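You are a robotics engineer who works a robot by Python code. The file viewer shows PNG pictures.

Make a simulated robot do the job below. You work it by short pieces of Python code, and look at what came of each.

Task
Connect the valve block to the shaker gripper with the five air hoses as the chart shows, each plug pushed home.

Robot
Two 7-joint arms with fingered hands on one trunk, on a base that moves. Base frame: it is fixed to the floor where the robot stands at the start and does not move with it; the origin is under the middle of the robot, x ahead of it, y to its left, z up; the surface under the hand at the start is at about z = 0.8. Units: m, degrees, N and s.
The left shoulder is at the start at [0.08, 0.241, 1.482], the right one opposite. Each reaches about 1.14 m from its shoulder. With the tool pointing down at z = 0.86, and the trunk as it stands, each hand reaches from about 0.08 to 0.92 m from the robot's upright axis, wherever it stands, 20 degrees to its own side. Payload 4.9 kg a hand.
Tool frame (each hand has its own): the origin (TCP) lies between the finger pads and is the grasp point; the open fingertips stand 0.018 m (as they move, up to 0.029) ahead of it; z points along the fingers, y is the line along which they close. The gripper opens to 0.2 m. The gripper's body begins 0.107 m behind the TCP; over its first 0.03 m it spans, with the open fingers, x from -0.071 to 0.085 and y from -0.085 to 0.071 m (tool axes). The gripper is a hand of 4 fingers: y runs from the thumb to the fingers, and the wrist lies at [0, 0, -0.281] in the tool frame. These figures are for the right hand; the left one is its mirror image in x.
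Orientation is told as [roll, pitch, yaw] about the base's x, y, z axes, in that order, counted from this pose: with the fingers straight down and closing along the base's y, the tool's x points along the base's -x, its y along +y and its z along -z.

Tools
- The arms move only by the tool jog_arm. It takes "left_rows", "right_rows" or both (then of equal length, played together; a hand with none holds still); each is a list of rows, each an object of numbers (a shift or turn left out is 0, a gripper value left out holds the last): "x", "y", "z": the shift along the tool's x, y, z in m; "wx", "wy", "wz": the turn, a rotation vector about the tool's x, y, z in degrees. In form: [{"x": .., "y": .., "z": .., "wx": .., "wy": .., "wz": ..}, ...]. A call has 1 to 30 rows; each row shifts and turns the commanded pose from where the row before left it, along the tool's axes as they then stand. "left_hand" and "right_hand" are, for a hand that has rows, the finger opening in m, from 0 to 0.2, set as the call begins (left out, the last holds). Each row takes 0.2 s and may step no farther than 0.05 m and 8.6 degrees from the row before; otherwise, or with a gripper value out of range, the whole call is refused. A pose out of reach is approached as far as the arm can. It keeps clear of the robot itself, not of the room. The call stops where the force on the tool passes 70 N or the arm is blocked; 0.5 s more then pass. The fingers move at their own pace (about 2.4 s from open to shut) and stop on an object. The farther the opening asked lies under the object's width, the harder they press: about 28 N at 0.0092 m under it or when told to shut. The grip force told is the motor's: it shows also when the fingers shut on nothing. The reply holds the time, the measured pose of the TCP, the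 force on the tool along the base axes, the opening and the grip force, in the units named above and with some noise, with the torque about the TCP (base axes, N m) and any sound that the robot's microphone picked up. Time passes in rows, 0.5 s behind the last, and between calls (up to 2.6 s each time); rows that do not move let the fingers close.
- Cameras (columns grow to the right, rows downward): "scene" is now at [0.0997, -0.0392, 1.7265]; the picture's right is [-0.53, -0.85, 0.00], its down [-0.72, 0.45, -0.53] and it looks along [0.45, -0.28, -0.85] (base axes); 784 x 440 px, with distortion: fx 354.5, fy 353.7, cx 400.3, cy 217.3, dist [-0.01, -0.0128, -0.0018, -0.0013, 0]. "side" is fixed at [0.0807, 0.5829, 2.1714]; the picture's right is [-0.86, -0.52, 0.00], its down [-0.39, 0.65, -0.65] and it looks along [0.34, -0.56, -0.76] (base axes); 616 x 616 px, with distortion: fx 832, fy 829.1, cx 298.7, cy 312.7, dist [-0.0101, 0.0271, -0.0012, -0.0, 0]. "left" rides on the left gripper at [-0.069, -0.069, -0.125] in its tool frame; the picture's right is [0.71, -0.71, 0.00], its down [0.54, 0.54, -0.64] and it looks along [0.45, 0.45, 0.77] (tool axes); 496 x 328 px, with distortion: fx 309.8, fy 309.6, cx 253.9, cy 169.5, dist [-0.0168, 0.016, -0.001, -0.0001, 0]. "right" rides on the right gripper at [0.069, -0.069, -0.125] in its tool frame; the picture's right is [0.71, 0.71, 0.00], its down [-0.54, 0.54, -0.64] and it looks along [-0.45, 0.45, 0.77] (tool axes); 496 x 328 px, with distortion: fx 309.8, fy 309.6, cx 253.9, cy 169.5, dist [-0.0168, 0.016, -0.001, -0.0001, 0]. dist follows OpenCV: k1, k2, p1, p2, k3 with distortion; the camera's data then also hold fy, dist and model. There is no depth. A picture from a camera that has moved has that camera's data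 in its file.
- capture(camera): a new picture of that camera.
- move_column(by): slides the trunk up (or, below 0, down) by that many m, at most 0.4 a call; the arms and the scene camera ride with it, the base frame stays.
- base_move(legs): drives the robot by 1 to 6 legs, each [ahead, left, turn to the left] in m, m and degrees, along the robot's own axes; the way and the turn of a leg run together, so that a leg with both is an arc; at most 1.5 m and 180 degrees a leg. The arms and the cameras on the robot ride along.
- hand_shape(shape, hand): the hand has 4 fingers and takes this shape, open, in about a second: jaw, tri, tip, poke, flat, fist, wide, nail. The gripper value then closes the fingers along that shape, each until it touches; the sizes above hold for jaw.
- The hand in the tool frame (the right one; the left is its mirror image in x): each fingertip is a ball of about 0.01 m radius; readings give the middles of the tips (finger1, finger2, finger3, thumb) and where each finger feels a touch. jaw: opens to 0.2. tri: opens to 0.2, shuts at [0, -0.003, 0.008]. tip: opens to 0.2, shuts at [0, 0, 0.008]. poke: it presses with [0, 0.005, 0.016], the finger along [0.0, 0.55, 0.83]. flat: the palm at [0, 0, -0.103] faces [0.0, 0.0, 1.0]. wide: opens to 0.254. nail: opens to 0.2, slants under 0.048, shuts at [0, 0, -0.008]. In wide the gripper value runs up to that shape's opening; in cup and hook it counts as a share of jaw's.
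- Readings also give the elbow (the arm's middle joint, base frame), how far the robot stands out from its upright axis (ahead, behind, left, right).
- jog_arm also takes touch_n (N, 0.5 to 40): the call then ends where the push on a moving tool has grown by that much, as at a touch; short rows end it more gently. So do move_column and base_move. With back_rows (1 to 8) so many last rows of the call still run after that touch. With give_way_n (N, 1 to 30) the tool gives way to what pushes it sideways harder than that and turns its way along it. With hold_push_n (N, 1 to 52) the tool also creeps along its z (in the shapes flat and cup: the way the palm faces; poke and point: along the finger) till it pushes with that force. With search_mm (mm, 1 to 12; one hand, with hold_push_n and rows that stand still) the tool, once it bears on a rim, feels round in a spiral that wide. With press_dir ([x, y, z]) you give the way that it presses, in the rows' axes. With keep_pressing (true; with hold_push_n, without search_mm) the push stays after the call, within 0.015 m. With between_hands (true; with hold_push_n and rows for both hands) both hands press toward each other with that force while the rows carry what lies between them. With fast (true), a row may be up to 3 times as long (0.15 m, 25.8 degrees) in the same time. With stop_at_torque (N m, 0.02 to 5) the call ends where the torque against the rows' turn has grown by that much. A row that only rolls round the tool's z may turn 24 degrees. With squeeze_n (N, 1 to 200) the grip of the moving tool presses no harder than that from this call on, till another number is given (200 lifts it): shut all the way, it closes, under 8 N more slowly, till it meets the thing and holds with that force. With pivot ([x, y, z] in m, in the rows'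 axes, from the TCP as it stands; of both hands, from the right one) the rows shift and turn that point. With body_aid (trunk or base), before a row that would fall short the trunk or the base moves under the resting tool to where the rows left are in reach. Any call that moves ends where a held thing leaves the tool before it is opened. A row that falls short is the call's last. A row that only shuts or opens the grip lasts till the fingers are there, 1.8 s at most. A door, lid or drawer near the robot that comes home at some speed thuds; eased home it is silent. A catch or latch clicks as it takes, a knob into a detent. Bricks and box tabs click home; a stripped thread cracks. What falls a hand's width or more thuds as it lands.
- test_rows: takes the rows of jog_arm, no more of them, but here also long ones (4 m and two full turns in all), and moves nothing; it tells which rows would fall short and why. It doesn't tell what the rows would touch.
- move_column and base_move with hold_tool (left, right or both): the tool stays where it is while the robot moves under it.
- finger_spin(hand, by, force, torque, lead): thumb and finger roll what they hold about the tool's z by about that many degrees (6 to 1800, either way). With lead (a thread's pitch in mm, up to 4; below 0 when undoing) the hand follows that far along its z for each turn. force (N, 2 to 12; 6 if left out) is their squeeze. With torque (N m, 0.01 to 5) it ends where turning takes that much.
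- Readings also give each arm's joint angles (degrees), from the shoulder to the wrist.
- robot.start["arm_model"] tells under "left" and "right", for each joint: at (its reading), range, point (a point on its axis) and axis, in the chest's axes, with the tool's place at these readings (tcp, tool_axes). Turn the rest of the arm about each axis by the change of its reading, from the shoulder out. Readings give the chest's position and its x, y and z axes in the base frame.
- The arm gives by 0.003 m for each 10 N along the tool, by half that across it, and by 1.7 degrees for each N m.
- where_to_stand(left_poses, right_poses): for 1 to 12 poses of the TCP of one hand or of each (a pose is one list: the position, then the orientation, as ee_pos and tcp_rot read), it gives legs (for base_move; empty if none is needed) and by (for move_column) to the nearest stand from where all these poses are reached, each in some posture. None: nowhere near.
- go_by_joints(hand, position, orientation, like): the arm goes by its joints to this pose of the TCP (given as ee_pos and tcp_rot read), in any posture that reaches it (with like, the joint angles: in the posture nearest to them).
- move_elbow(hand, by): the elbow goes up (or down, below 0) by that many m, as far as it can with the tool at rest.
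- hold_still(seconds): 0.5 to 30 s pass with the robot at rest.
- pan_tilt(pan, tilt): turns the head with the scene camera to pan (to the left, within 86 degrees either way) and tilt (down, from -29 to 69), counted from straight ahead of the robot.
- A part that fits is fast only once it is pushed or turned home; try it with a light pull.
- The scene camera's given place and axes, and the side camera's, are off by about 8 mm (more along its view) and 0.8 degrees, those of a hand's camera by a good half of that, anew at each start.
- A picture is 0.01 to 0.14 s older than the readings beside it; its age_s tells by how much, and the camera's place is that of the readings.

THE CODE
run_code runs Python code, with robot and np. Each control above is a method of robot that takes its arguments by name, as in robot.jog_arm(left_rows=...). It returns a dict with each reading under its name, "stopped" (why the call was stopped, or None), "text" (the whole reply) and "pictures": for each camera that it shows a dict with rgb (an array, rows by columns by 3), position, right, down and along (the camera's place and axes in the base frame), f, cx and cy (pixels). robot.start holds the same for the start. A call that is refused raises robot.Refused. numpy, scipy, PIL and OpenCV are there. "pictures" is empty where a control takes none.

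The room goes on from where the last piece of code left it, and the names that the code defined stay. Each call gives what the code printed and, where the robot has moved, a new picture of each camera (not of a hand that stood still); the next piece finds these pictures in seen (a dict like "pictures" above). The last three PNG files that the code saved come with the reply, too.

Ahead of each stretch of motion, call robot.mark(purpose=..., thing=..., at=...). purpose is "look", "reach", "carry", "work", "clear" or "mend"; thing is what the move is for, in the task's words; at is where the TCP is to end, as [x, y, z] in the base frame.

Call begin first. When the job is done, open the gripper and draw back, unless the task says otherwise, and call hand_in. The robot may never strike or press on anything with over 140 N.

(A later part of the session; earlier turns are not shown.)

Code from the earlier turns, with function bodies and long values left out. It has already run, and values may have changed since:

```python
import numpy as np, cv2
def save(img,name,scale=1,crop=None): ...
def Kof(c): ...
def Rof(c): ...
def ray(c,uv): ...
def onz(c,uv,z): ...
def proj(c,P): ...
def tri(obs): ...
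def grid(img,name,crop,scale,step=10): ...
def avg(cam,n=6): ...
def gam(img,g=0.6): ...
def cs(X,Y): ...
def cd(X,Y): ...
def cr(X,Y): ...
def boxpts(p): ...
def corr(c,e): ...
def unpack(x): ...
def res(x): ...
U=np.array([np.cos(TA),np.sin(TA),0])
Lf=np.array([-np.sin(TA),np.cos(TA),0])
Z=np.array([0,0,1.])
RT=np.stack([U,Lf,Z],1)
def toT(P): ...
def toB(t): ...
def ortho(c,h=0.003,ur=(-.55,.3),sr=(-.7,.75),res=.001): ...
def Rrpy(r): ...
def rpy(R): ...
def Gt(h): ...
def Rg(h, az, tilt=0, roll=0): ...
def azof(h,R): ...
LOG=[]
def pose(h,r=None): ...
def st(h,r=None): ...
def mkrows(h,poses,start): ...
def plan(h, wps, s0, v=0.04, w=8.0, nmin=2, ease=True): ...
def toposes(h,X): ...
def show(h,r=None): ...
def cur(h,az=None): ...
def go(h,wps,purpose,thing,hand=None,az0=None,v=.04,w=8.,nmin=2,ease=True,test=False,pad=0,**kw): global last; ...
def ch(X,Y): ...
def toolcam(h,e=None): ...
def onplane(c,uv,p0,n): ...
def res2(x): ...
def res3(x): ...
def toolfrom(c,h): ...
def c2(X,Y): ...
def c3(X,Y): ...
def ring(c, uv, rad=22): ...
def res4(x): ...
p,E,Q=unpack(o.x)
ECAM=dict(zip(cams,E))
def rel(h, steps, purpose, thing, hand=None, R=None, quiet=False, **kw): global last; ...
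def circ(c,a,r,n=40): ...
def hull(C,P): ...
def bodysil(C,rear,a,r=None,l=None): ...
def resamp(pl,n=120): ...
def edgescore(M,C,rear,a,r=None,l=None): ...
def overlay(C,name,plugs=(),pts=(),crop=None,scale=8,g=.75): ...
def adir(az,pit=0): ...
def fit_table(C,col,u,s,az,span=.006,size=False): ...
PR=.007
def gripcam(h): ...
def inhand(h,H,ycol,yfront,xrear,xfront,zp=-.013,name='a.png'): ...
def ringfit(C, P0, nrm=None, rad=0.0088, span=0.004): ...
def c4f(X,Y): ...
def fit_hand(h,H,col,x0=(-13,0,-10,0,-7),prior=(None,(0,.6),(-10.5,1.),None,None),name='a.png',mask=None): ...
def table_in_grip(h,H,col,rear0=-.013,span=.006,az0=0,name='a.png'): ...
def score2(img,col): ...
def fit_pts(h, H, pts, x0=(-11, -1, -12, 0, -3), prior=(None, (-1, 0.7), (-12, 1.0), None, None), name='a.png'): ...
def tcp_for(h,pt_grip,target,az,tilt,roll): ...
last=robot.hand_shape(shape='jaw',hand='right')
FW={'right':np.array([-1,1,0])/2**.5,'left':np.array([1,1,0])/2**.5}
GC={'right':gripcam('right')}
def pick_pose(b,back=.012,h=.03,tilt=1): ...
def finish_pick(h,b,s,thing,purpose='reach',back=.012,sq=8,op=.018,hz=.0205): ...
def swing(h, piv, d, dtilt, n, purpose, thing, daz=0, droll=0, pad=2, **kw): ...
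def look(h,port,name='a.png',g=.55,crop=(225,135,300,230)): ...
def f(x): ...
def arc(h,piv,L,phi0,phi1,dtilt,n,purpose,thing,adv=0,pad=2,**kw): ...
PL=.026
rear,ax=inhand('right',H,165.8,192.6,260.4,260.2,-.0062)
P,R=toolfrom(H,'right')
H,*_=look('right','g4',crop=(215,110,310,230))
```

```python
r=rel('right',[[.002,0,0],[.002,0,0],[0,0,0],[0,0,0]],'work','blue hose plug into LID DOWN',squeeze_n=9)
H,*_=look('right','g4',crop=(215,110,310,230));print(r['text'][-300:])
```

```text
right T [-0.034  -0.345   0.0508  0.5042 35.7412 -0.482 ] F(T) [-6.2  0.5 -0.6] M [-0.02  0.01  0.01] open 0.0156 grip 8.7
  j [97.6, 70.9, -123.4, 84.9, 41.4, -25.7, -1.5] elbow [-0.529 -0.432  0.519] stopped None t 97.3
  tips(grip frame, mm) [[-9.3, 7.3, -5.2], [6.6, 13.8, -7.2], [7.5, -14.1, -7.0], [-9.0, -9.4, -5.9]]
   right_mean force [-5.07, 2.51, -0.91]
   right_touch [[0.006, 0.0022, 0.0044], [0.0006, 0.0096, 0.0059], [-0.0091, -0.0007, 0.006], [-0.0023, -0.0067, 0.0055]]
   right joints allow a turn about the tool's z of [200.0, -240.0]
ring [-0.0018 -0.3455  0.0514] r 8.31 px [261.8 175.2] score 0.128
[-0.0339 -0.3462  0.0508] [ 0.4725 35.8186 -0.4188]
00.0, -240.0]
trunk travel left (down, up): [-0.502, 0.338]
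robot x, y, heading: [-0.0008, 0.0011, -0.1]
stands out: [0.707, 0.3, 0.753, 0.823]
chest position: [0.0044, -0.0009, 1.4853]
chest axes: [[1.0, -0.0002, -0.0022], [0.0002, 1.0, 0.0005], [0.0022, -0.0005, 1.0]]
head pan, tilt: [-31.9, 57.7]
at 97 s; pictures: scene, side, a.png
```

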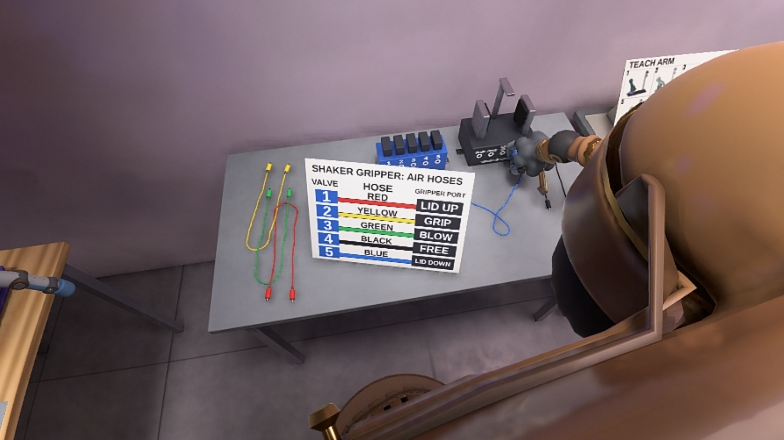

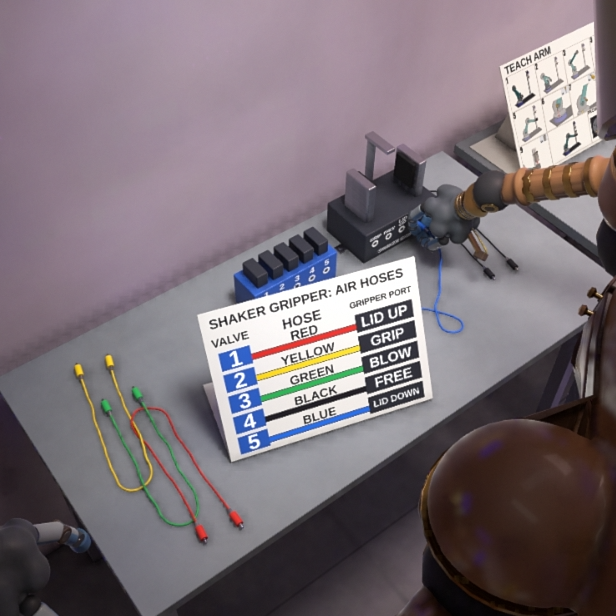

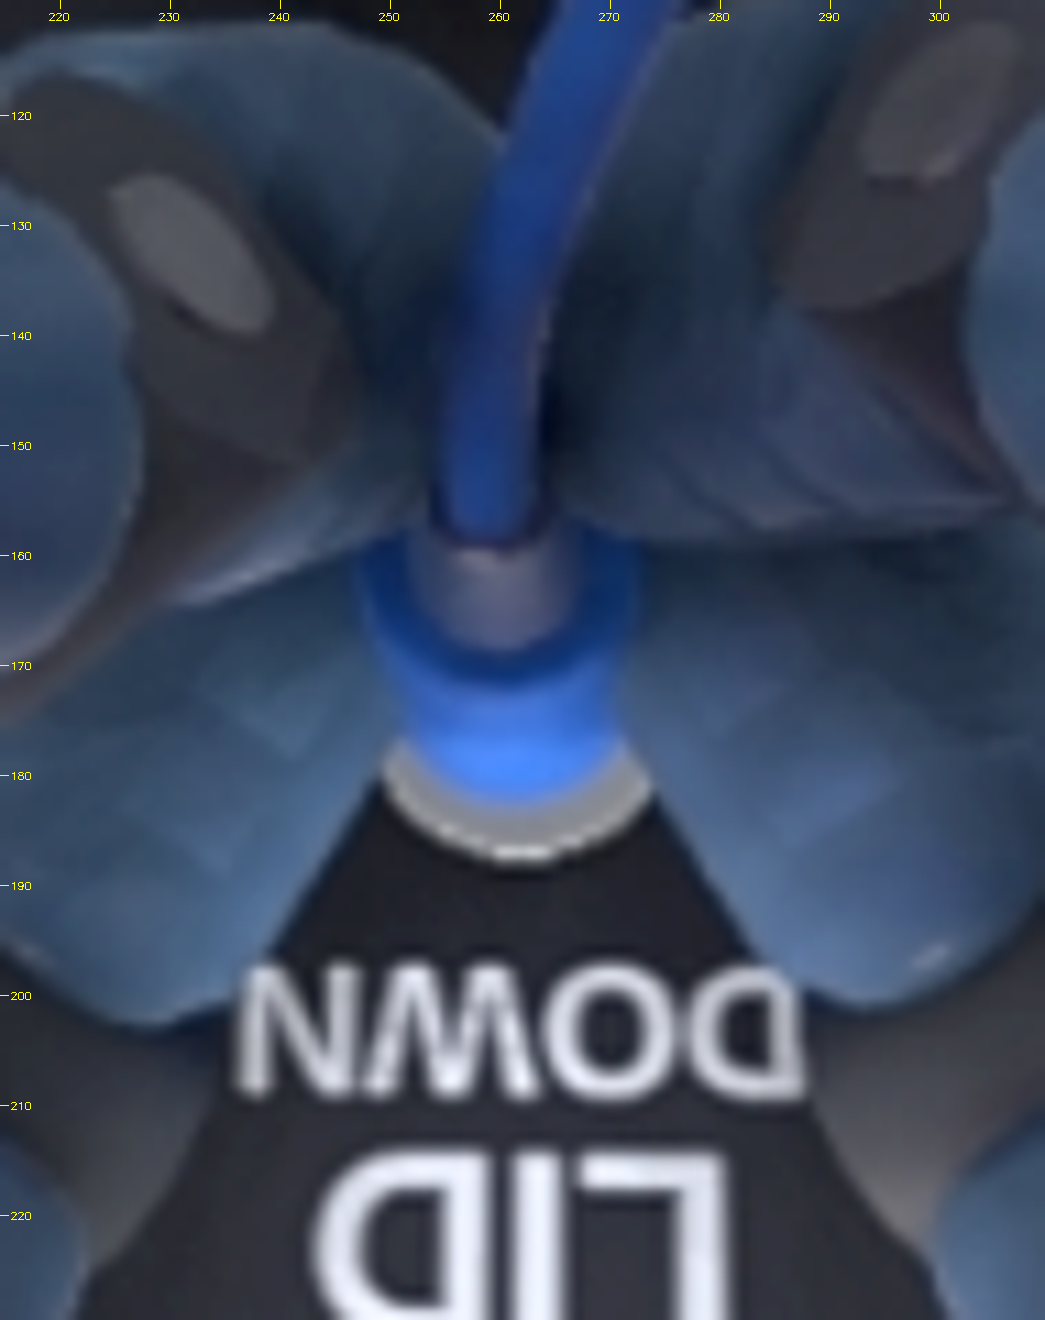

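```python
import inspect
show('right')
print(last.keys())
```

```text
right T [-0.034  -0.345   0.0508  0.5042 35.7412 -0.482 ] F(T) [-6.2  0.5 -0.6] M [-0.02  0.01  0.01] open 0.0156 grip 8.7
  j [97.6, 70.9, -123.4, 84.9, 41.4, -25.7, -1.5] elbow [-0.529 -0.432  0.519] stopped None t 97.3
  tips(grip frame, mm) [[-9.3, 7.3, -5.2], [6.6, 13.8, -7.2], [7.5, -14.1, -7.0], [-9.0, -9.4, -5.9]]
   right_mean force [-5.07, 2.51, -0.91]
   right_touch [[0.006, 0.0022, 0.0044], [0.0006, 0.0096, 0.0059], [-0.0091, -0.0007, 0.006], [-0.0023, -0.0067, 0.0055]]
   right joints allow a turn about the tool's z of [200.0, -240.0]
dict_keys(['stopped', 'text', 'time_s', 'left_ee_pos', 'left_tcp_rot', 'left_force', 'left_mean force', 'left_moment', 'left_opening', 'left_gripper_force', 'left_shape', 'left_fingertips', 'left_joint angles', 'left_elbow', 'right_ee_pos', 'right_tcp_rot', 'right_force', 'right_mean force', 'right_moment', 'right_opening', 'right_gripper_force', 'right_shape', 'right_fingertips', 'right_touch', 'right_joint angles', 'right_elbow', "right joints allow a turn about the tool's z of", 'trunk travel left (down, up)', 'robot x, y, heading', 'stands out', 'chest position', 'chest axes', 'head pan, tilt', 'pictures'])
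at 97 s; pictures: none, as the robot has not moved
```

```python
r=rel('right',[[.0015,0,0],[.0015,0,0],[0,0,0],[0,0,0],[0,0,0]],'work','blue plug into LID DOWN')
print(r['text'][-900:])
H,g_,P,R=look('right','g4',crop=(215,110,310,230))
```

```text
right T [-0.0314 -0.3455  0.0509  0.4482 35.6783 -0.3862] F(T) [-9.5  0.7 -1.1] M [ 0.04  0.05 -0.03] open 0.0157 grip 8.9
  j [97.2, 71.0, -123.4, 84.5, 41.8, -25.6, -1.6] elbow [-0.525 -0.428  0.517] stopped None t 98.4
  tips(grip frame, mm) [[-10.0, 7.2, -5.3], [5.4, 14.0, -5.4], [7.5, -14.1, -7.0], [-9.0, -9.4, -5.9]]
   right_mean force [-9.21, 4.05, -1.54]
   right_touch [[0.0061, 0.0016, 0.0042], [0.0021, 0.0082, 0.0058], [-0.0102, -0.0013, 0.0057], [-0.0021, -0.0071, 0.0051]]
   right joints allow a turn about the tool's z of [200.0, -240.0]
tcp_rot: [26.7, -24.6, -72.6]
right_force: [-8.6, 4.2, -1.1]
right_mean force: [-9.21, 4.05, -1.54]
right_moment: [0.05, 0.03, -0.03]
right_opening: 0.0157
right_gripper_force: 8.9
right_shape: jaw
right_fingertips: [[0.0122, -0.002, 0.0053], [0.0061, 0.0137, 0.0054], [-0.0153, -0.0047, 0.007], [-0.0003, -0.013, 0.0059]]
right_touch: [[0.0061, 0.0016, 0.0042], [0.0021, 0.0082, 0.0058], [-0.0102, -0.0013, 0.0057], [-0.0021, -0.0071, 0.0051]]
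right_joint angles: [97.2, 71.0, -123.4, 84.5, 41.8, -25.6, -1.6]
right_elbow: [0.0646, -0.6568, 1.317]
right joints allow a turn about the tool's z of: [200.0, -240.0]
trunk travel left (down, up): [-0.502, 0.338]
robot x, y, heading: [-0.0008, 0.0011, -0.1]
stands out: [0.707, 0.3, 0.753, 0.824]
chest position: [0.0039, -0.0007, 1.4853]
chest axes: [[1.0, -0.0002, -0.0019], [0.0002, 1.0, 0.0004], [0.0019, -0.0004, 1.0]]
head pan, tilt: [-31.9, 57.7]
ring [-0.0018 -0.3449  0.0513] r 8.08 px [262.  175.4] score 0.127
[-0.0322 -0.3457  0.0504] [ 0.4169 35.7102 -0.3609]
at 98 s; pictures: scene, side, a.png
```

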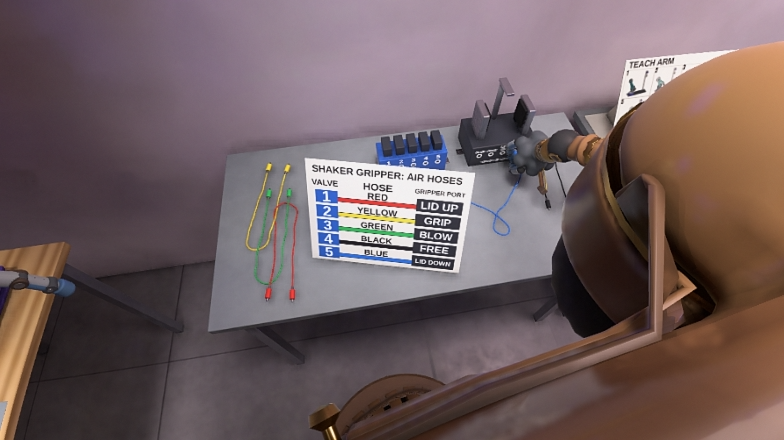

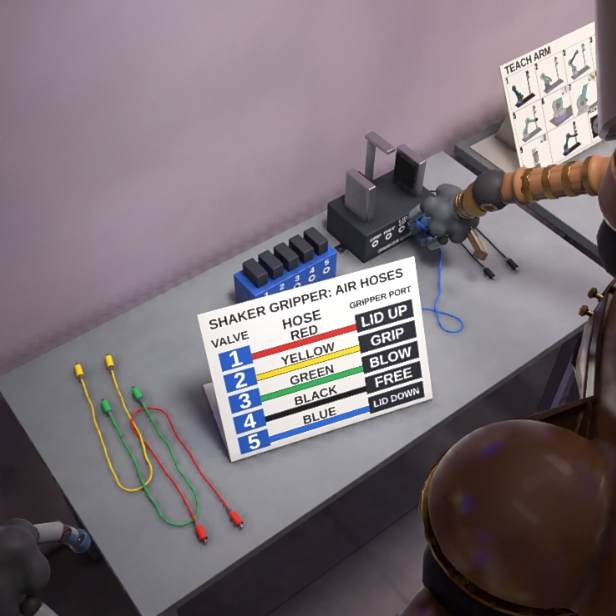

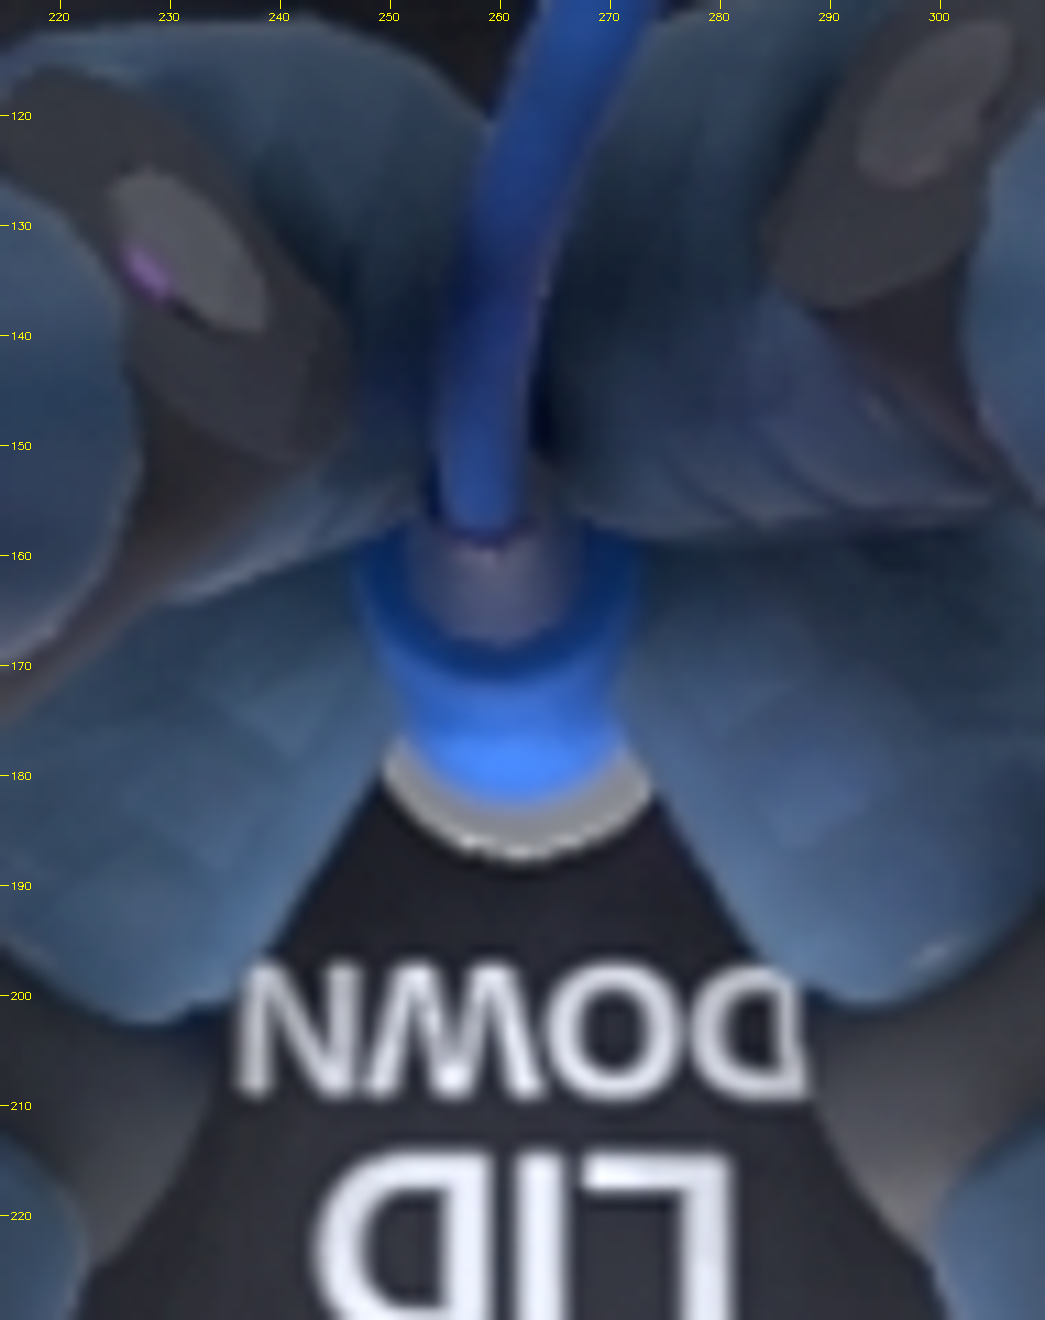

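```python
def wrench(h,n=30):
    F=[];M=[];P=[];T=[]
    for i in range(n):
        r=robot.capture(camera=h);F.append(r[h+'_force']);M.append(r[h+'_moment']);P.append(st(h,r));T.append(r[h+'_fingertips'])
    F=np.array(F)@RT if False else np.array(F);M=np.array(M)
    A=np.array([U,Lf,Z])
    print('F',(A@F.mean(0)).round(2),'sd',F.std(0).round(2),'M',(A@M.mean(0)).round(3),'sd',M.std(0).round(3),'pose',np.mean(P,0).round(4))
    return A@F.mean(0),A@M.mean(0),np.mean(P,0)
w=wrench('right')
print(last['text'][:600])
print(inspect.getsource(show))
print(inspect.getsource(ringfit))
```

```text
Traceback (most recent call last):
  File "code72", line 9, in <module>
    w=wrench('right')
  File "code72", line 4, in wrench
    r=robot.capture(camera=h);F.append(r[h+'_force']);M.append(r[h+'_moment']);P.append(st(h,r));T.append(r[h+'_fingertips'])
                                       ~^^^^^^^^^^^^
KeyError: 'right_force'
at 98 s; pictures: none, as the robot has not moved
```

```python
r=robot.capture(camera='right');print(r.keys());print(r['text'])
print(last['text'][:700])
```

```text
dict_keys(['stopped', 'text', 'taken', 'pictures'])
taken
time_s: 98.4
left_ee_pos: [0.5479, 0.4401, 1.202]
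left_tcp_rot: [0.0, 0.0, -0.1]
left_force: [-0.3, 0.0, -0.1]
left_mean force: [0.08, -0.17, 0.24]
left_moment: [-0.03, 0.02, 0.02]
left_opening: 0.1997
left_gripper_force: 0.0
left_shape: tip
left_fingertips: [[-0.1442, 0.0004, -0.0122], [0.0001, 0.1096, 0.0075], [0.1447, -0.0005, -0.0138], [0.0003, -0.1096, 0.0081]]
left_joint angles: [79.3, 85.9, -87.7, 119.4, 87.6, -94.0, 129.9]
left_elbow: [0.2026, 0.6726, 1.4542]
right_ee_pos: [0.5529, -0.7655, 0.8509]
right_tcp_rot: [26.7, -24.6, -72.6]
right_force: [-8.6, 4.2, -1.1]
right_mean force: [-9.21, 4.05, -1.54]
right_moment: [0.05, 0.03, -0.03]
right_opening: 0.0157
right_gripper_force: 8.9
r
at 98 s; pictures: none, as the robot has not moved
```

```python
H,_=avg('right',6);C=corr(H,ECAM['right'])
grid(gam(H['rgb'],.6),'a.png',(130,60,400,328),4)
ring=ringfit(C,Q['g4'],span=.003)
for gap in (0,.001,.002,.003,.004,.006,.009):
    front=ring-U*gap;rear=front-U*PL
    print(gap,'front rim',proj(C,front-U*.0004+Z*(PR-.0004))[0].round(1),'rear rim',proj(C,rear+Z*PR)[0].round(1),'collar top',proj(C,rear+Z*.0046)[0].round(1),'ring top',proj(C,ring+Z*.0088)[0].round(1))
Hs,_=avg('side',6);grid(gam(Hs['rgb'],.7),'b.png',(370,170,490,290),8)
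```

```text
ring [-0.0018 -0.3449  0.0513] r 8.08 px [262.  175.4] score 0.129
0 front rim [262.  185.5] rear rim [263.1 177. ] collar top [263.1 172.7] ring top [262.  189.1]
0.001 front rim [262.  185.2] rear rim [263.1 176.6] collar top [263.1 172.3] ring top [262.  189.1]
0.002 front rim [262.1 184.9] rear rim [263.2 176.2] collar top [263.2 171.9] ring top [262.  189.1]
0.003 front rim [262.1 184.6] rear rim [263.3 175.8] collar top [263.2 171.4] ring top [262.  189.1]
0.004 front rim [262.2 184.3] rear rim [263.3 175.4] collar top [263.3 171. ] ring top [262.  189.1]
0.006 front rim [262.2 183.6] rear rim [263.4 174.5] collar top [263.4 170.1] ring top [262.  189.1]
0.009 front rim [262.4 182.6] rear rim [263.6 173.2] collar top [263.6 168.6] ring top [262.  189.1]
at 98 s; pictures: a.png, b.png
```

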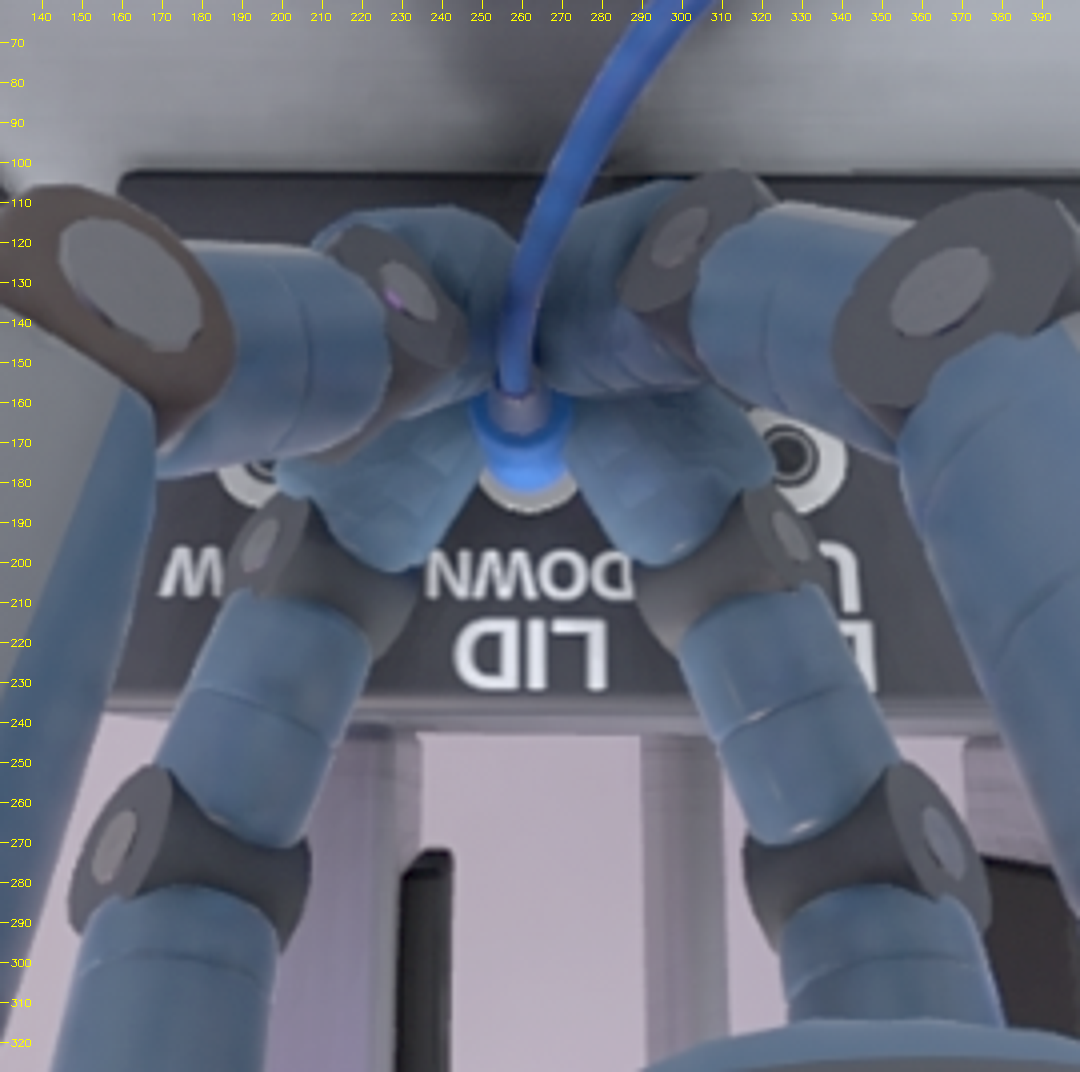

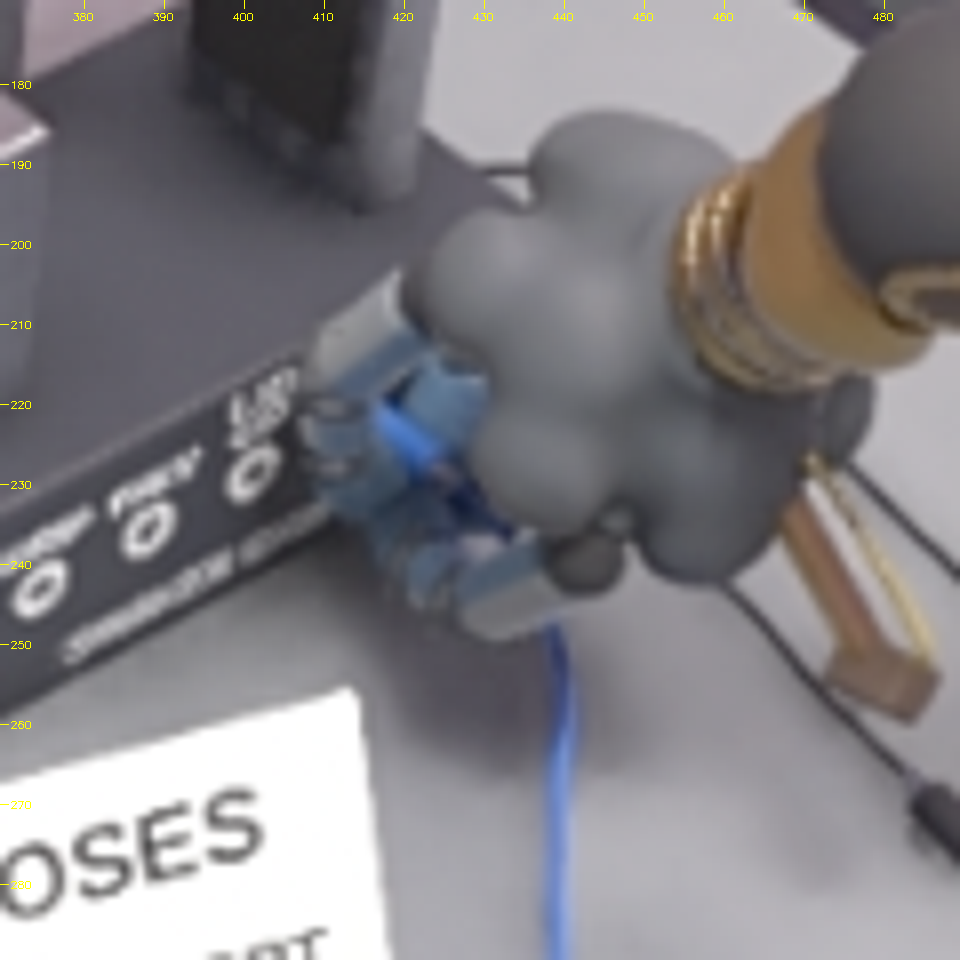

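```python
r=swing('right',np.array([0.,0,-.005]),[.004,0,0],3,3,'work','blue plug into LID DOWN',pad=3,squeeze_n=12)
print([ (k,r[k]) for k in r if 'sound' in k or 'heard' in k])
H,g_,P,R=look('right','g4',crop=(215,110,310,230))
```

```text
right T [-0.0275 -0.3452  0.0497  0.2686 38.5739 -0.2252] F(T) [-9.4  0.4 -2.8] M [-0.02  0.07 -0.07] open 0.015 grip 11.6
  j [99.1, 68.3, -121.8, 84.4, 37.2, -24.7, -1.0] elbow [-0.539 -0.426  0.5  ] stopped None t 99.7
  tips(grip frame, mm) [[-9.3, 7.5, -4.8], [5.4, 14.0, -5.4], [7.2, -13.9, -5.6], [-9.0, -9.4, -5.9]]
   right_mean force [-9.46, 4.41, -2.22]
   right_touch [[0.0056, 0.002, 0.0035], [0.0019, 0.0077, 0.006], [-0.0096, -0.0008, 0.0057], [-0.002, -0.0072, 0.0037]]
   right joints allow a turn about the tool's z of [200.0, -250.0]
   heard snap
[('heard', 'snap')]
ring [-0.0018 -0.346   0.0521] r 7.95 px [261.2 173.3] score 0.12
[-0.0278 -0.3462  0.0501] [ 0.2122 38.5723 -0.2179]
at 100 s; pictures: scene, right, side, a.png
```

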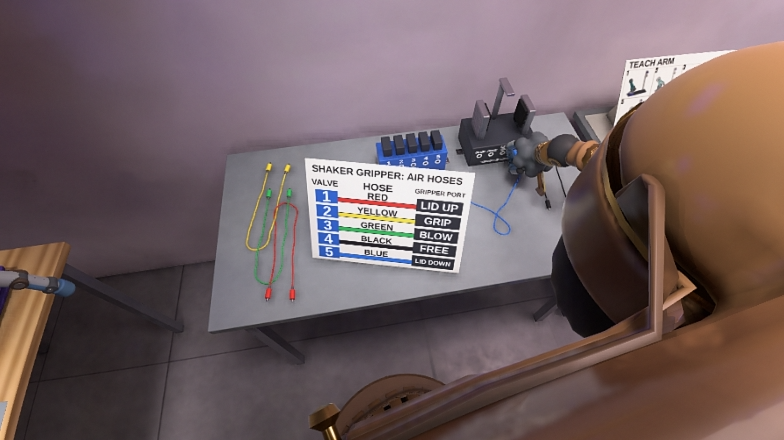

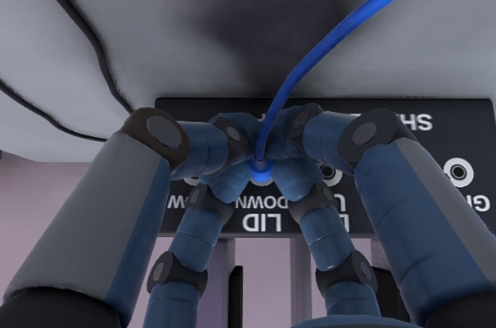

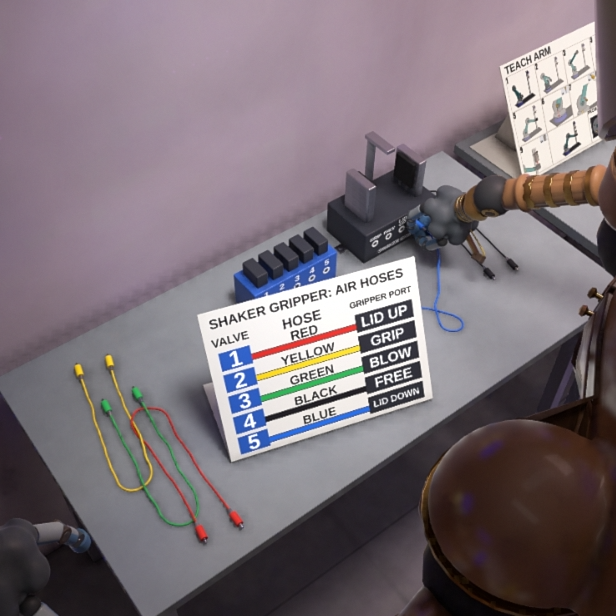

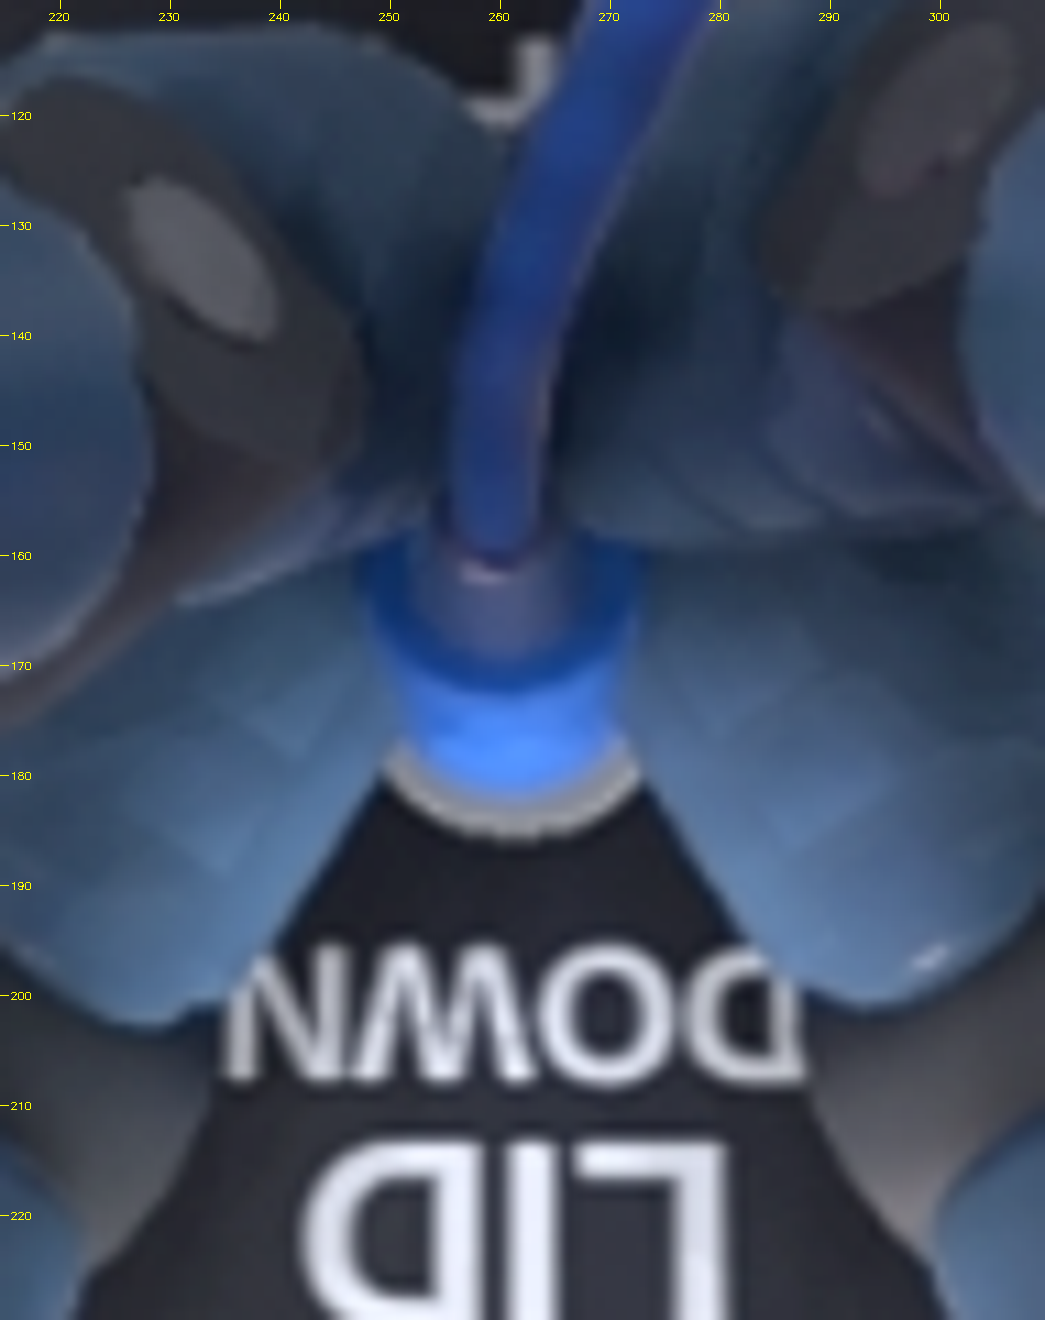

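```python
Hseat=H
r=rel('right',[[-.002,0,.0003],[-.002,0,.0003],[-.0015,0,0],[0,0,0],[0,0,0],[0,0,0]],'work','light pull on the blue plug in LID DOWN')
H,g_,P,R=look('right','g4',crop=(215,110,310,230))
for i,r in enumerate(LOG):
    if 'right_touch' in r and r['right_shape']=='jaw':
        t=r['right_touch']
        print(i,r['time_s'],st('right',r).round(3),r['right_opening'],r['right_gripper_force'])
        print('    tips',(np.array(r['right_fingertips'])@Gt('right')*1000).round(1).tolist())
        print('    touch',[None if (x is None or len(x)<3) else (np.array(x)@Gt('right')*1000).round(1).tolist() for x in t])
```

```text
right T [-0.0282 -0.3446  0.0496  0.3321 38.7061 -0.2558] F(T) [ 1.9  0.3 -2.5] M [ 0.01  0.03 -0.02] open 0.0147 grip 11.6
  j [99.7, 68.2, -121.7, 85.0, 36.7, -24.7, -1.0] elbow [-0.544 -0.426  0.5  ] stopped None t 101.1
  tips(grip frame, mm) [[-7.5, 8.1, -5.6], [6.4, 13.7, -6.7], [8.7, -13.8, -7.8], [-9.1, -9.2, -5.3]]
   right_mean force [1.18, -0.32, -2.92]
   right_touch [[0.0053, 0.003, 0.0047], [0.0006, 0.0097, 0.0065], [-0.01, 0.0, 0.0061], [-0.0014, -0.0057, 0.0042]]
   right joints allow a turn about the tool's z of [190.0, -250.0]
ring [-0.0018 -0.3455  0.0517] r 7.04 px [260.8 175. ] score 0.113
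[-0.0282 -0.3455  0.0486] [ 0.2369 38.7261 -0.1823]
2 7.2 [-0.089 -0.23   0.02   5.432  2.687 -0.001] 0.0405 0.0
    tips [[-21.4, 20.9, -7.5], [21.5, 21.5, -8.4], [20.3, -20.0, -7.7], [-20.2, -20.6, -8.2]]
    touch [None, None, None, [-27.0, -17.7, -19.3]]
3 8.2 [-0.087 -0.228  0.02   5.432  2.687 -0.001] 0.0182 0.0
    tips [[-13.7, 13.9, -8.3], [14.2, 15.2, -8.6], [14.0, -14.4, -8.2], [-12.3, -11.6, -7.9]]
    touch [[-16.5, 7.6, -18.7], None, None, [-18.2, -9.1, -19.1]]
5 11.9 [-0.076 -0.227  0.021  0.335  2.757 -0.072] 0.0416 0.0
    tips [[-22.1, 22.1, -8.2], [21.7, 22.1, -7.3], [21.3, -20.4, -8.2], [-21.6, -22.3, -7.9]]
    touch [[-25.3, 16.4, -19.3], None, None, None]
6 15.3 [-0.076 -0.227  0.021  0.338  2.757 -0.213] 0.0207 10.0
    tips [[-6.9, 7.7, -2.5], [8.2, 12.9, -4.7], [8.2, -12.0, -3.5], [-7.8, -8.3, -3.5]]
    touch [None, [6.8, 7.4, -11.1], [6.6, -7.1, -12.0], None]
7 17.3 [-0.076 -0.227  0.021  0.338  2.757 -0.213] 0.0228 5.3
    tips [[-8.6, 9.3, -4.3], [10.3, 12.2, -4.8], [9.8, -12.4, -5.2], [-10.1, -10.7, -4.9]]
    touch [None, [11.5, 5.9, -12.8], [10.5, -5.7, -13.8], None]
8 19.7 [-0.069 -0.347  0.059  0.108 17.959  0.135] 0.0228 5.4
    tips [[-9.3, 9.3, -4.9], [11.2, 12.9, -5.1], [11.3, -13.3, -5.7], [-10.1, -10.7, -4.9]]
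    touch [None, [11.6, 6.2, -14.9], [12.2, -6.5, -12.6], None]
9 21.1 [-0.051 -0.343  0.053  0.085 17.82   0.141] 0.0228 5.3
    tips [[-9.3, 9.3, -4.9], [11.2, 12.9, -5.1], [10.8, -11.7, -5.3], [-10.1, -10.7, -4.9]]
    touch [None, [11.7, 6.4, -15.5], [11.7, -6.6, -13.0], None]
10 23.0 [-0.038 -0.344  0.051  0.085 17.82   0.141] 0.0228 4.7
    tips [[-9.3, 9.3, -4.9], [10.3, 13.3, -5.4], [9.8, -13.3, -5.4], [-10.1, -10.7, -4.9]]
    touch [None, [12.0, 6.7, -14.5], [11.2, -5.9, -14.6], None]
11 26.1 [-0.326 -0.32   0.022 -0.193  1.202 -0.071] 0.0228 5.0
    tips [[-9.3, 9.3, -4.9], [11.2, 12.4, -4.7], [10.5, -12.7, -5.7], [-10.1, -10.7, -4.9]]
    touch [None, [12.2, 6.2, -13.5], [12.6, -6.1, -14.2], None]
34 73.1 [ -0.093  -0.124   0.02  -31.199   0.636   0.071] 0.0393 0.1
    tips [[-20.0, 20.9, -8.1], [21.2, 21.1, -7.4], [21.2, -20.9, -8.1], [-21.4, -20.9, -8.1]]
    touch [None, None, None, [-25.7, -18.7, -20.1]]
35 74.3 [ -0.093  -0.124   0.02  -31.199   0.636   0.071] 0.0248 4.6
    tips [[-10.2, 10.0, -4.3], [9.2, 12.4, -4.8], [9.6, -12.2, -5.3], [-12.3, -12.4, -5.7]]
    touch [None, [9.4, 5.2, -9.3], [9.6, -5.8, -9.3], None]
36 80.5 [-0.059 -0.345  0.056  0.01  11.788  0.008] 0.0226 8.0
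    tips [[-7.4, 7.2, -2.6], [9.2, 12.4, -4.8], [8.4, -13.2, -5.1], [-10.1, -9.8, -4.7]]
    touch [None, [9.9, 7.1, -12.6], [9.5, -6.5, -13.4], None]
37 81.3 [-0.046 -0.344  0.054  2.28  11.648  0.154] 0.0226 8.5
    tips [[-7.4, 7.2, -2.6], [9.2, 12.4, -4.8], [8.4, -13.2, -5.1], [-10.1, -9.8, -4.7]]
    touch [None, [10.0, 7.4, -13.2], [9.1, -5.7, -14.2], None]
38 82.6 [-0.043 -0.344  0.054  2.31  11.788  0.008] 0.0225 7.8
    tips [[-7.4, 7.2, -2.6], [7.9, 12.4, -5.0], [8.1, -12.1, -4.5], [-10.1, -9.8, -4.7]]
    touch [None, [8.0, 7.1, -12.8], [7.1, -7.6, -12.5], None]
39 84.1 [-0.041 -0.345  0.059  2.546 21.786 -0.125] 0.0226 7.6
    tips [[-7.6, 8.2, -2.5], [8.8, 11.8, -5.2], [7.6, -13.4, -5.6], [-10.1, -9.8, -4.7]]
    touch [[-7.9, 3.5, -10.1], [8.6, 6.3, -14.3], [7.1, -7.6, -13.5], None]
42 89.0 [-0.041 -0.34   0.036 -2.339 29.997  0.157] 0.023 5.9
    tips [[-10.7, 10.0, -4.4], [9.5, 13.9, -6.6], [10.8, -15.3, -7.5], [-11.5, -12.2, -6.6]]
    touch [[-8.3, 2.7, -2.9], [9.2, 6.5, -6.5], [11.4, -6.2, -5.4], [-9.5, -3.8, -3.9]]
43 89.9 [-0.04  -0.344  0.039 -0.239 29.926  0.086] 0.0205 6.0
    tips [[-10.7, 10.0, -4.4], [9.2, 13.4, -6.5], [10.8, -15.3, -7.5], [-11.2, -11.7, -6.6]]
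    touch [[-8.8, 2.7, -3.3], [9.8, 5.9, -5.7], [10.3, -8.3, -6.4], [-8.9, -3.8, -4.6]]
44 90.8 [-0.036 -0.344  0.039 -0.239 29.926  0.086] 0.0203 6.1
    tips [[-10.7, 10.0, -4.4], [9.1, 14.9, -6.5], [10.8, -15.3, -7.5], [-11.2, -11.7, -6.6]]
    touch [[-8.2, 3.0, -3.9], [9.5, 6.7, -5.6], [10.1, -8.0, -6.0], [-9.4, -3.6, -3.9]]
45 92.9 [-0.039 -0.345  0.05   0.371 35.151 -0.122] 0.0189 4.3
    tips [[-10.0, 10.4, -5.7], [9.1, 14.9, -6.5], [8.8, -14.6, -7.2], [-10.3, -10.2, -5.9]]
    touch [[-7.2, 5.7, -2.7], [6.9, 6.8, -5.8], [9.8, -6.6, -5.0], [-7.6, -3.8, -2.5]]
46 94.6 [-0.036 -0.344  0.04   0.371 35.151 -0.122] 0.0178 1.2
    tips [[-10.8, 11.2, -6.3], [9.1, 14.9, -6.5], [9.5, -16.1, -7.4], [-10.8, -12.4, -7.6]]
    touch [None, [8.8, 5.7, -7.5], [9.8, -6.2, -7.5], None]
47 96.3 [-0.036 -0.346  0.051  0.349 35.82  -0.245] 0.0158 5.4
    tips [[-9.5, 8.8, -5.3], [6.6, 13.9, -6.6], [7.6, -14.8, -6.7], [-9.0, -9.4, -5.9]]
    touch [[-3.2, 6.9, -5.5], [4.5, 6.7, -6.6], [8.4, -7.3, -6.2], [-4.0, -5.6, -4.9]]
48 97.3 [-0.034 -0.345  0.051  0.504 35.741 -0.482] 0.0156 8.7
    tips [[-9.3, 7.3, -5.2], [6.6, 13.8, -7.2], [7.5, -14.1, -7.0], [-9.0, -9.4, -5.9]]
    touch [[-2.7, 5.8, -4.4], [6.4, 7.2, -5.9], [5.9, -6.9, -6.0], [-3.1, -6.4, -5.5]]
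49 98.4 [-0.031 -0.345  0.051  0.448 35.678 -0.386] 0.0157 8.9
    tips [[-10.0, 7.2, -5.3], [5.4, 14.0, -5.4], [7.5, -14.1, -7.0], [-9.0, -9.4, -5.9]]
    touch [[-3.2, 5.4, -4.2], [4.3, 7.3, -5.8], [6.3, -8.1, -5.7], [-3.5, -6.5, -5.1]]
50 99.7 [-0.028 -0.345  0.05   0.269 38.574 -0.225] 0.015 11.6
    tips [[-9.3, 7.5, -4.8], [5.4, 14.0, -5.4], [7.2, -13.9, -5.6], [-9.0, -9.4, -5.9]]
    touch [[-2.5, 5.4, -3.5], [4.1, 6.8, -6.0], [6.2, -7.4, -5.7], [-3.7, -6.5, -3.7]]
51 101.1 [-0.028 -0.345  0.05   0.332 38.706 -0.256] 0.0147 11.6
    tips [[-7.5, 8.1, -5.6], [6.4, 13.7, -6.7], [8.7, -13.8, -7.8], [-9.1, -9.2, -5.3]]
    touch [[-1.6, 5.9, -4.7], [6.4, 7.3, -6.5], [7.1, -7.1, -6.1], [-3.0, -5.0, -4.2]]
at 101 s; pictures: scene, side, a.png
```

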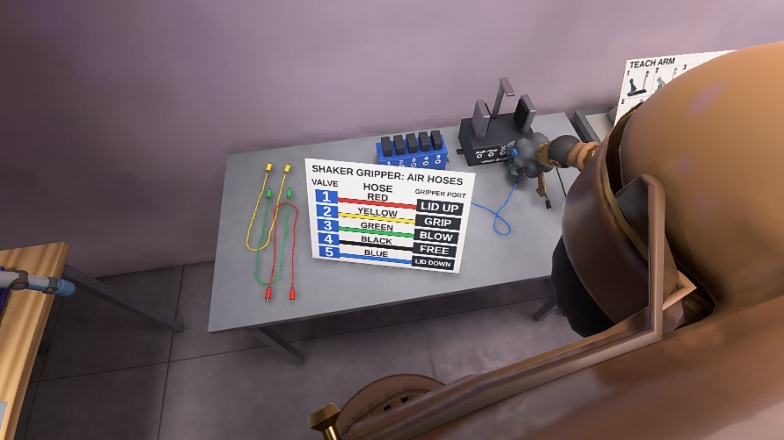

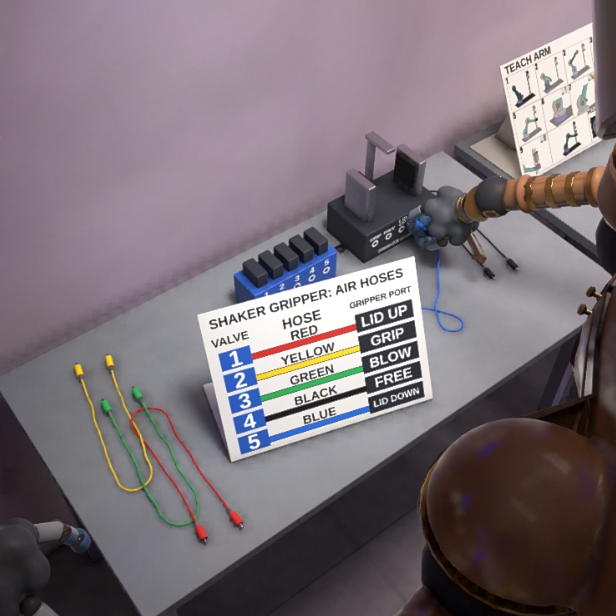

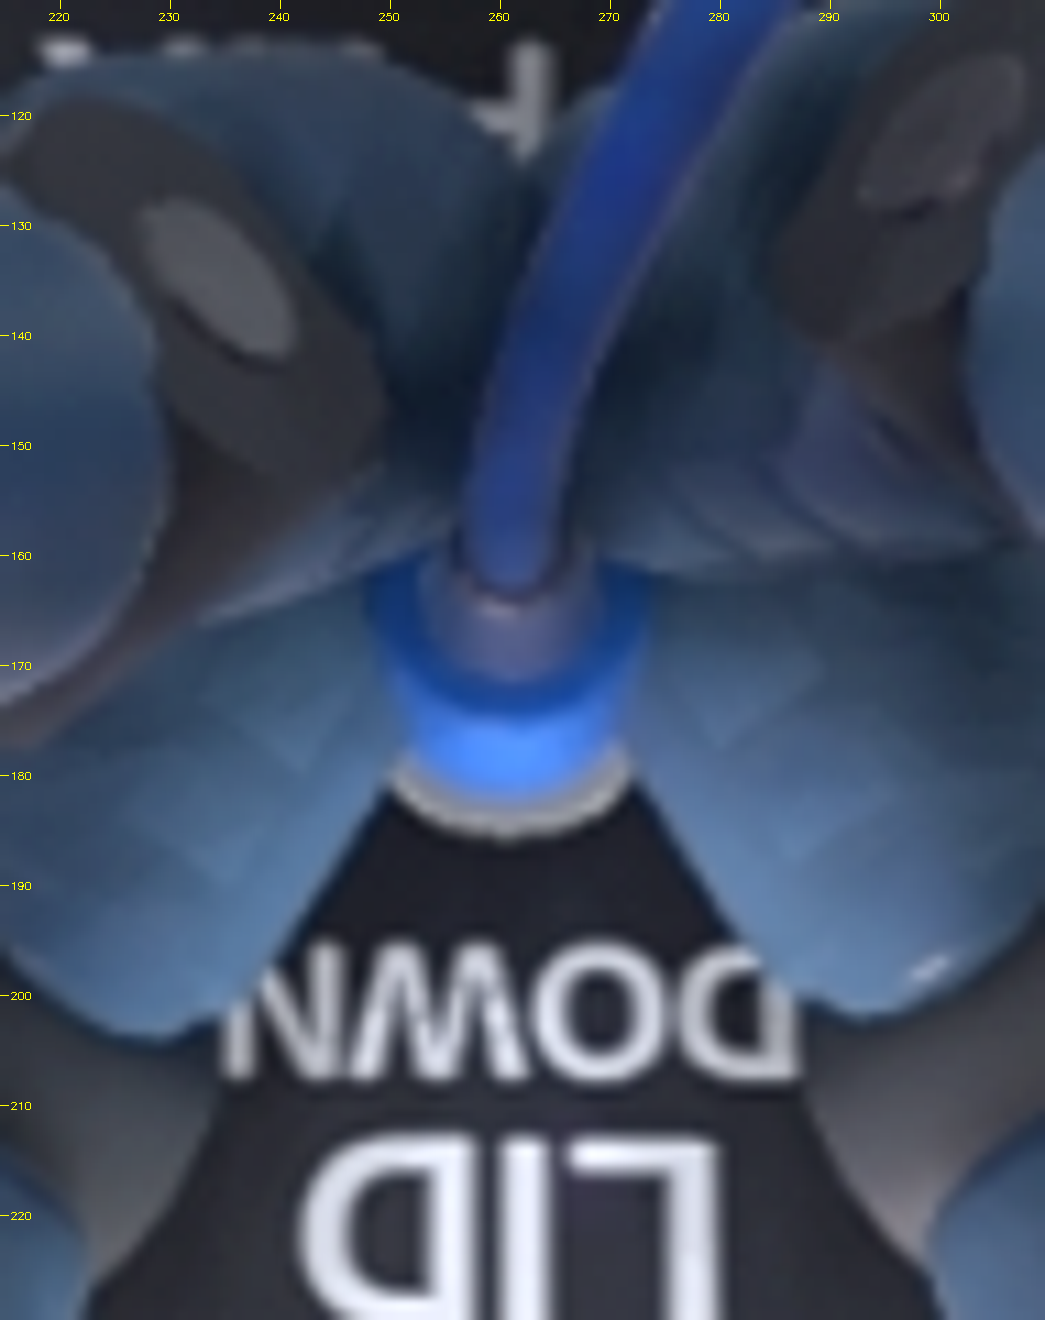

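```python
H,_=avg('right',8)
grid(gam(H['rgb'],.55),'a.png',(130,90,400,328),4)
print(FW); print(GC['right'])
```

```text
{'right': array([-0.7071,  0.7071,  0.    ]), 'left': array([0.7071, 0.7071, 0.    ])}
{'position': array([-0.1031, -0.0032,  0.13  ]), 'right': array([ 0.0037,  1.    , -0.0046]), 'down': array([0.7654, 0.0001, 0.6435]), 'along': array([ 0.6435, -0.0059, -0.7654]), 'f': 309.8, 'cx': 253.9, 'cy': 169.5, 'fy': 309.6, 'dist': array([-0.0168,  0.016 , -0.001 , -0.0001,  0.    ]), 'model': 'radial', 'age_s': 0.052, 'rgb': array([[[143, 142, 156],
        [141, 140, 154],
        [140, 139, 152],
        ...,
        [ 62,  73,  99],
        [ 62,  72,  99],
        [ 61,  71,  98]],

       [[144, 142, 156],
        [142, 141, 155],
        [140, 139, 152],
        ...,
        [ 60,  72,  97],
        [ 59,  70,  97],
        [ 59,  70,  96]],

       [[144, 143, 157],
        [142, 141, 155],
        [139, 139, 151],
        ...,
        [ 58,  69,  95],
        [ 58,  69,  95],
        [ 57,  68,  95]],

       ...,

       [[ 27,  25,  26],
        [ 27,  25,  26],
        [ 27,  25,  28],
        ...,
        [ 26,  24,  28],
        [ 27,  24,  29],
        [ 26,  24,  28]],

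       [[ 28,  26,  27],
        [ 28,  26,  28],
        [ 29,  27,  30],
        ...,
        [ 26,  24,  29],
        [ 27,  24,  29],
        [ 27,  24,  29]],

       [[ 30,  28,  30],
        [ 30,  28,  30],
        [ 31,  28,  31],
        ...,
        [ 26,  24,  29],
        [ 27,  24,  29],
        [ 26,  24,  29]]], shape=(328, 496, 3), dtype=uint8)}
at 101 s; pictures: a.png
```

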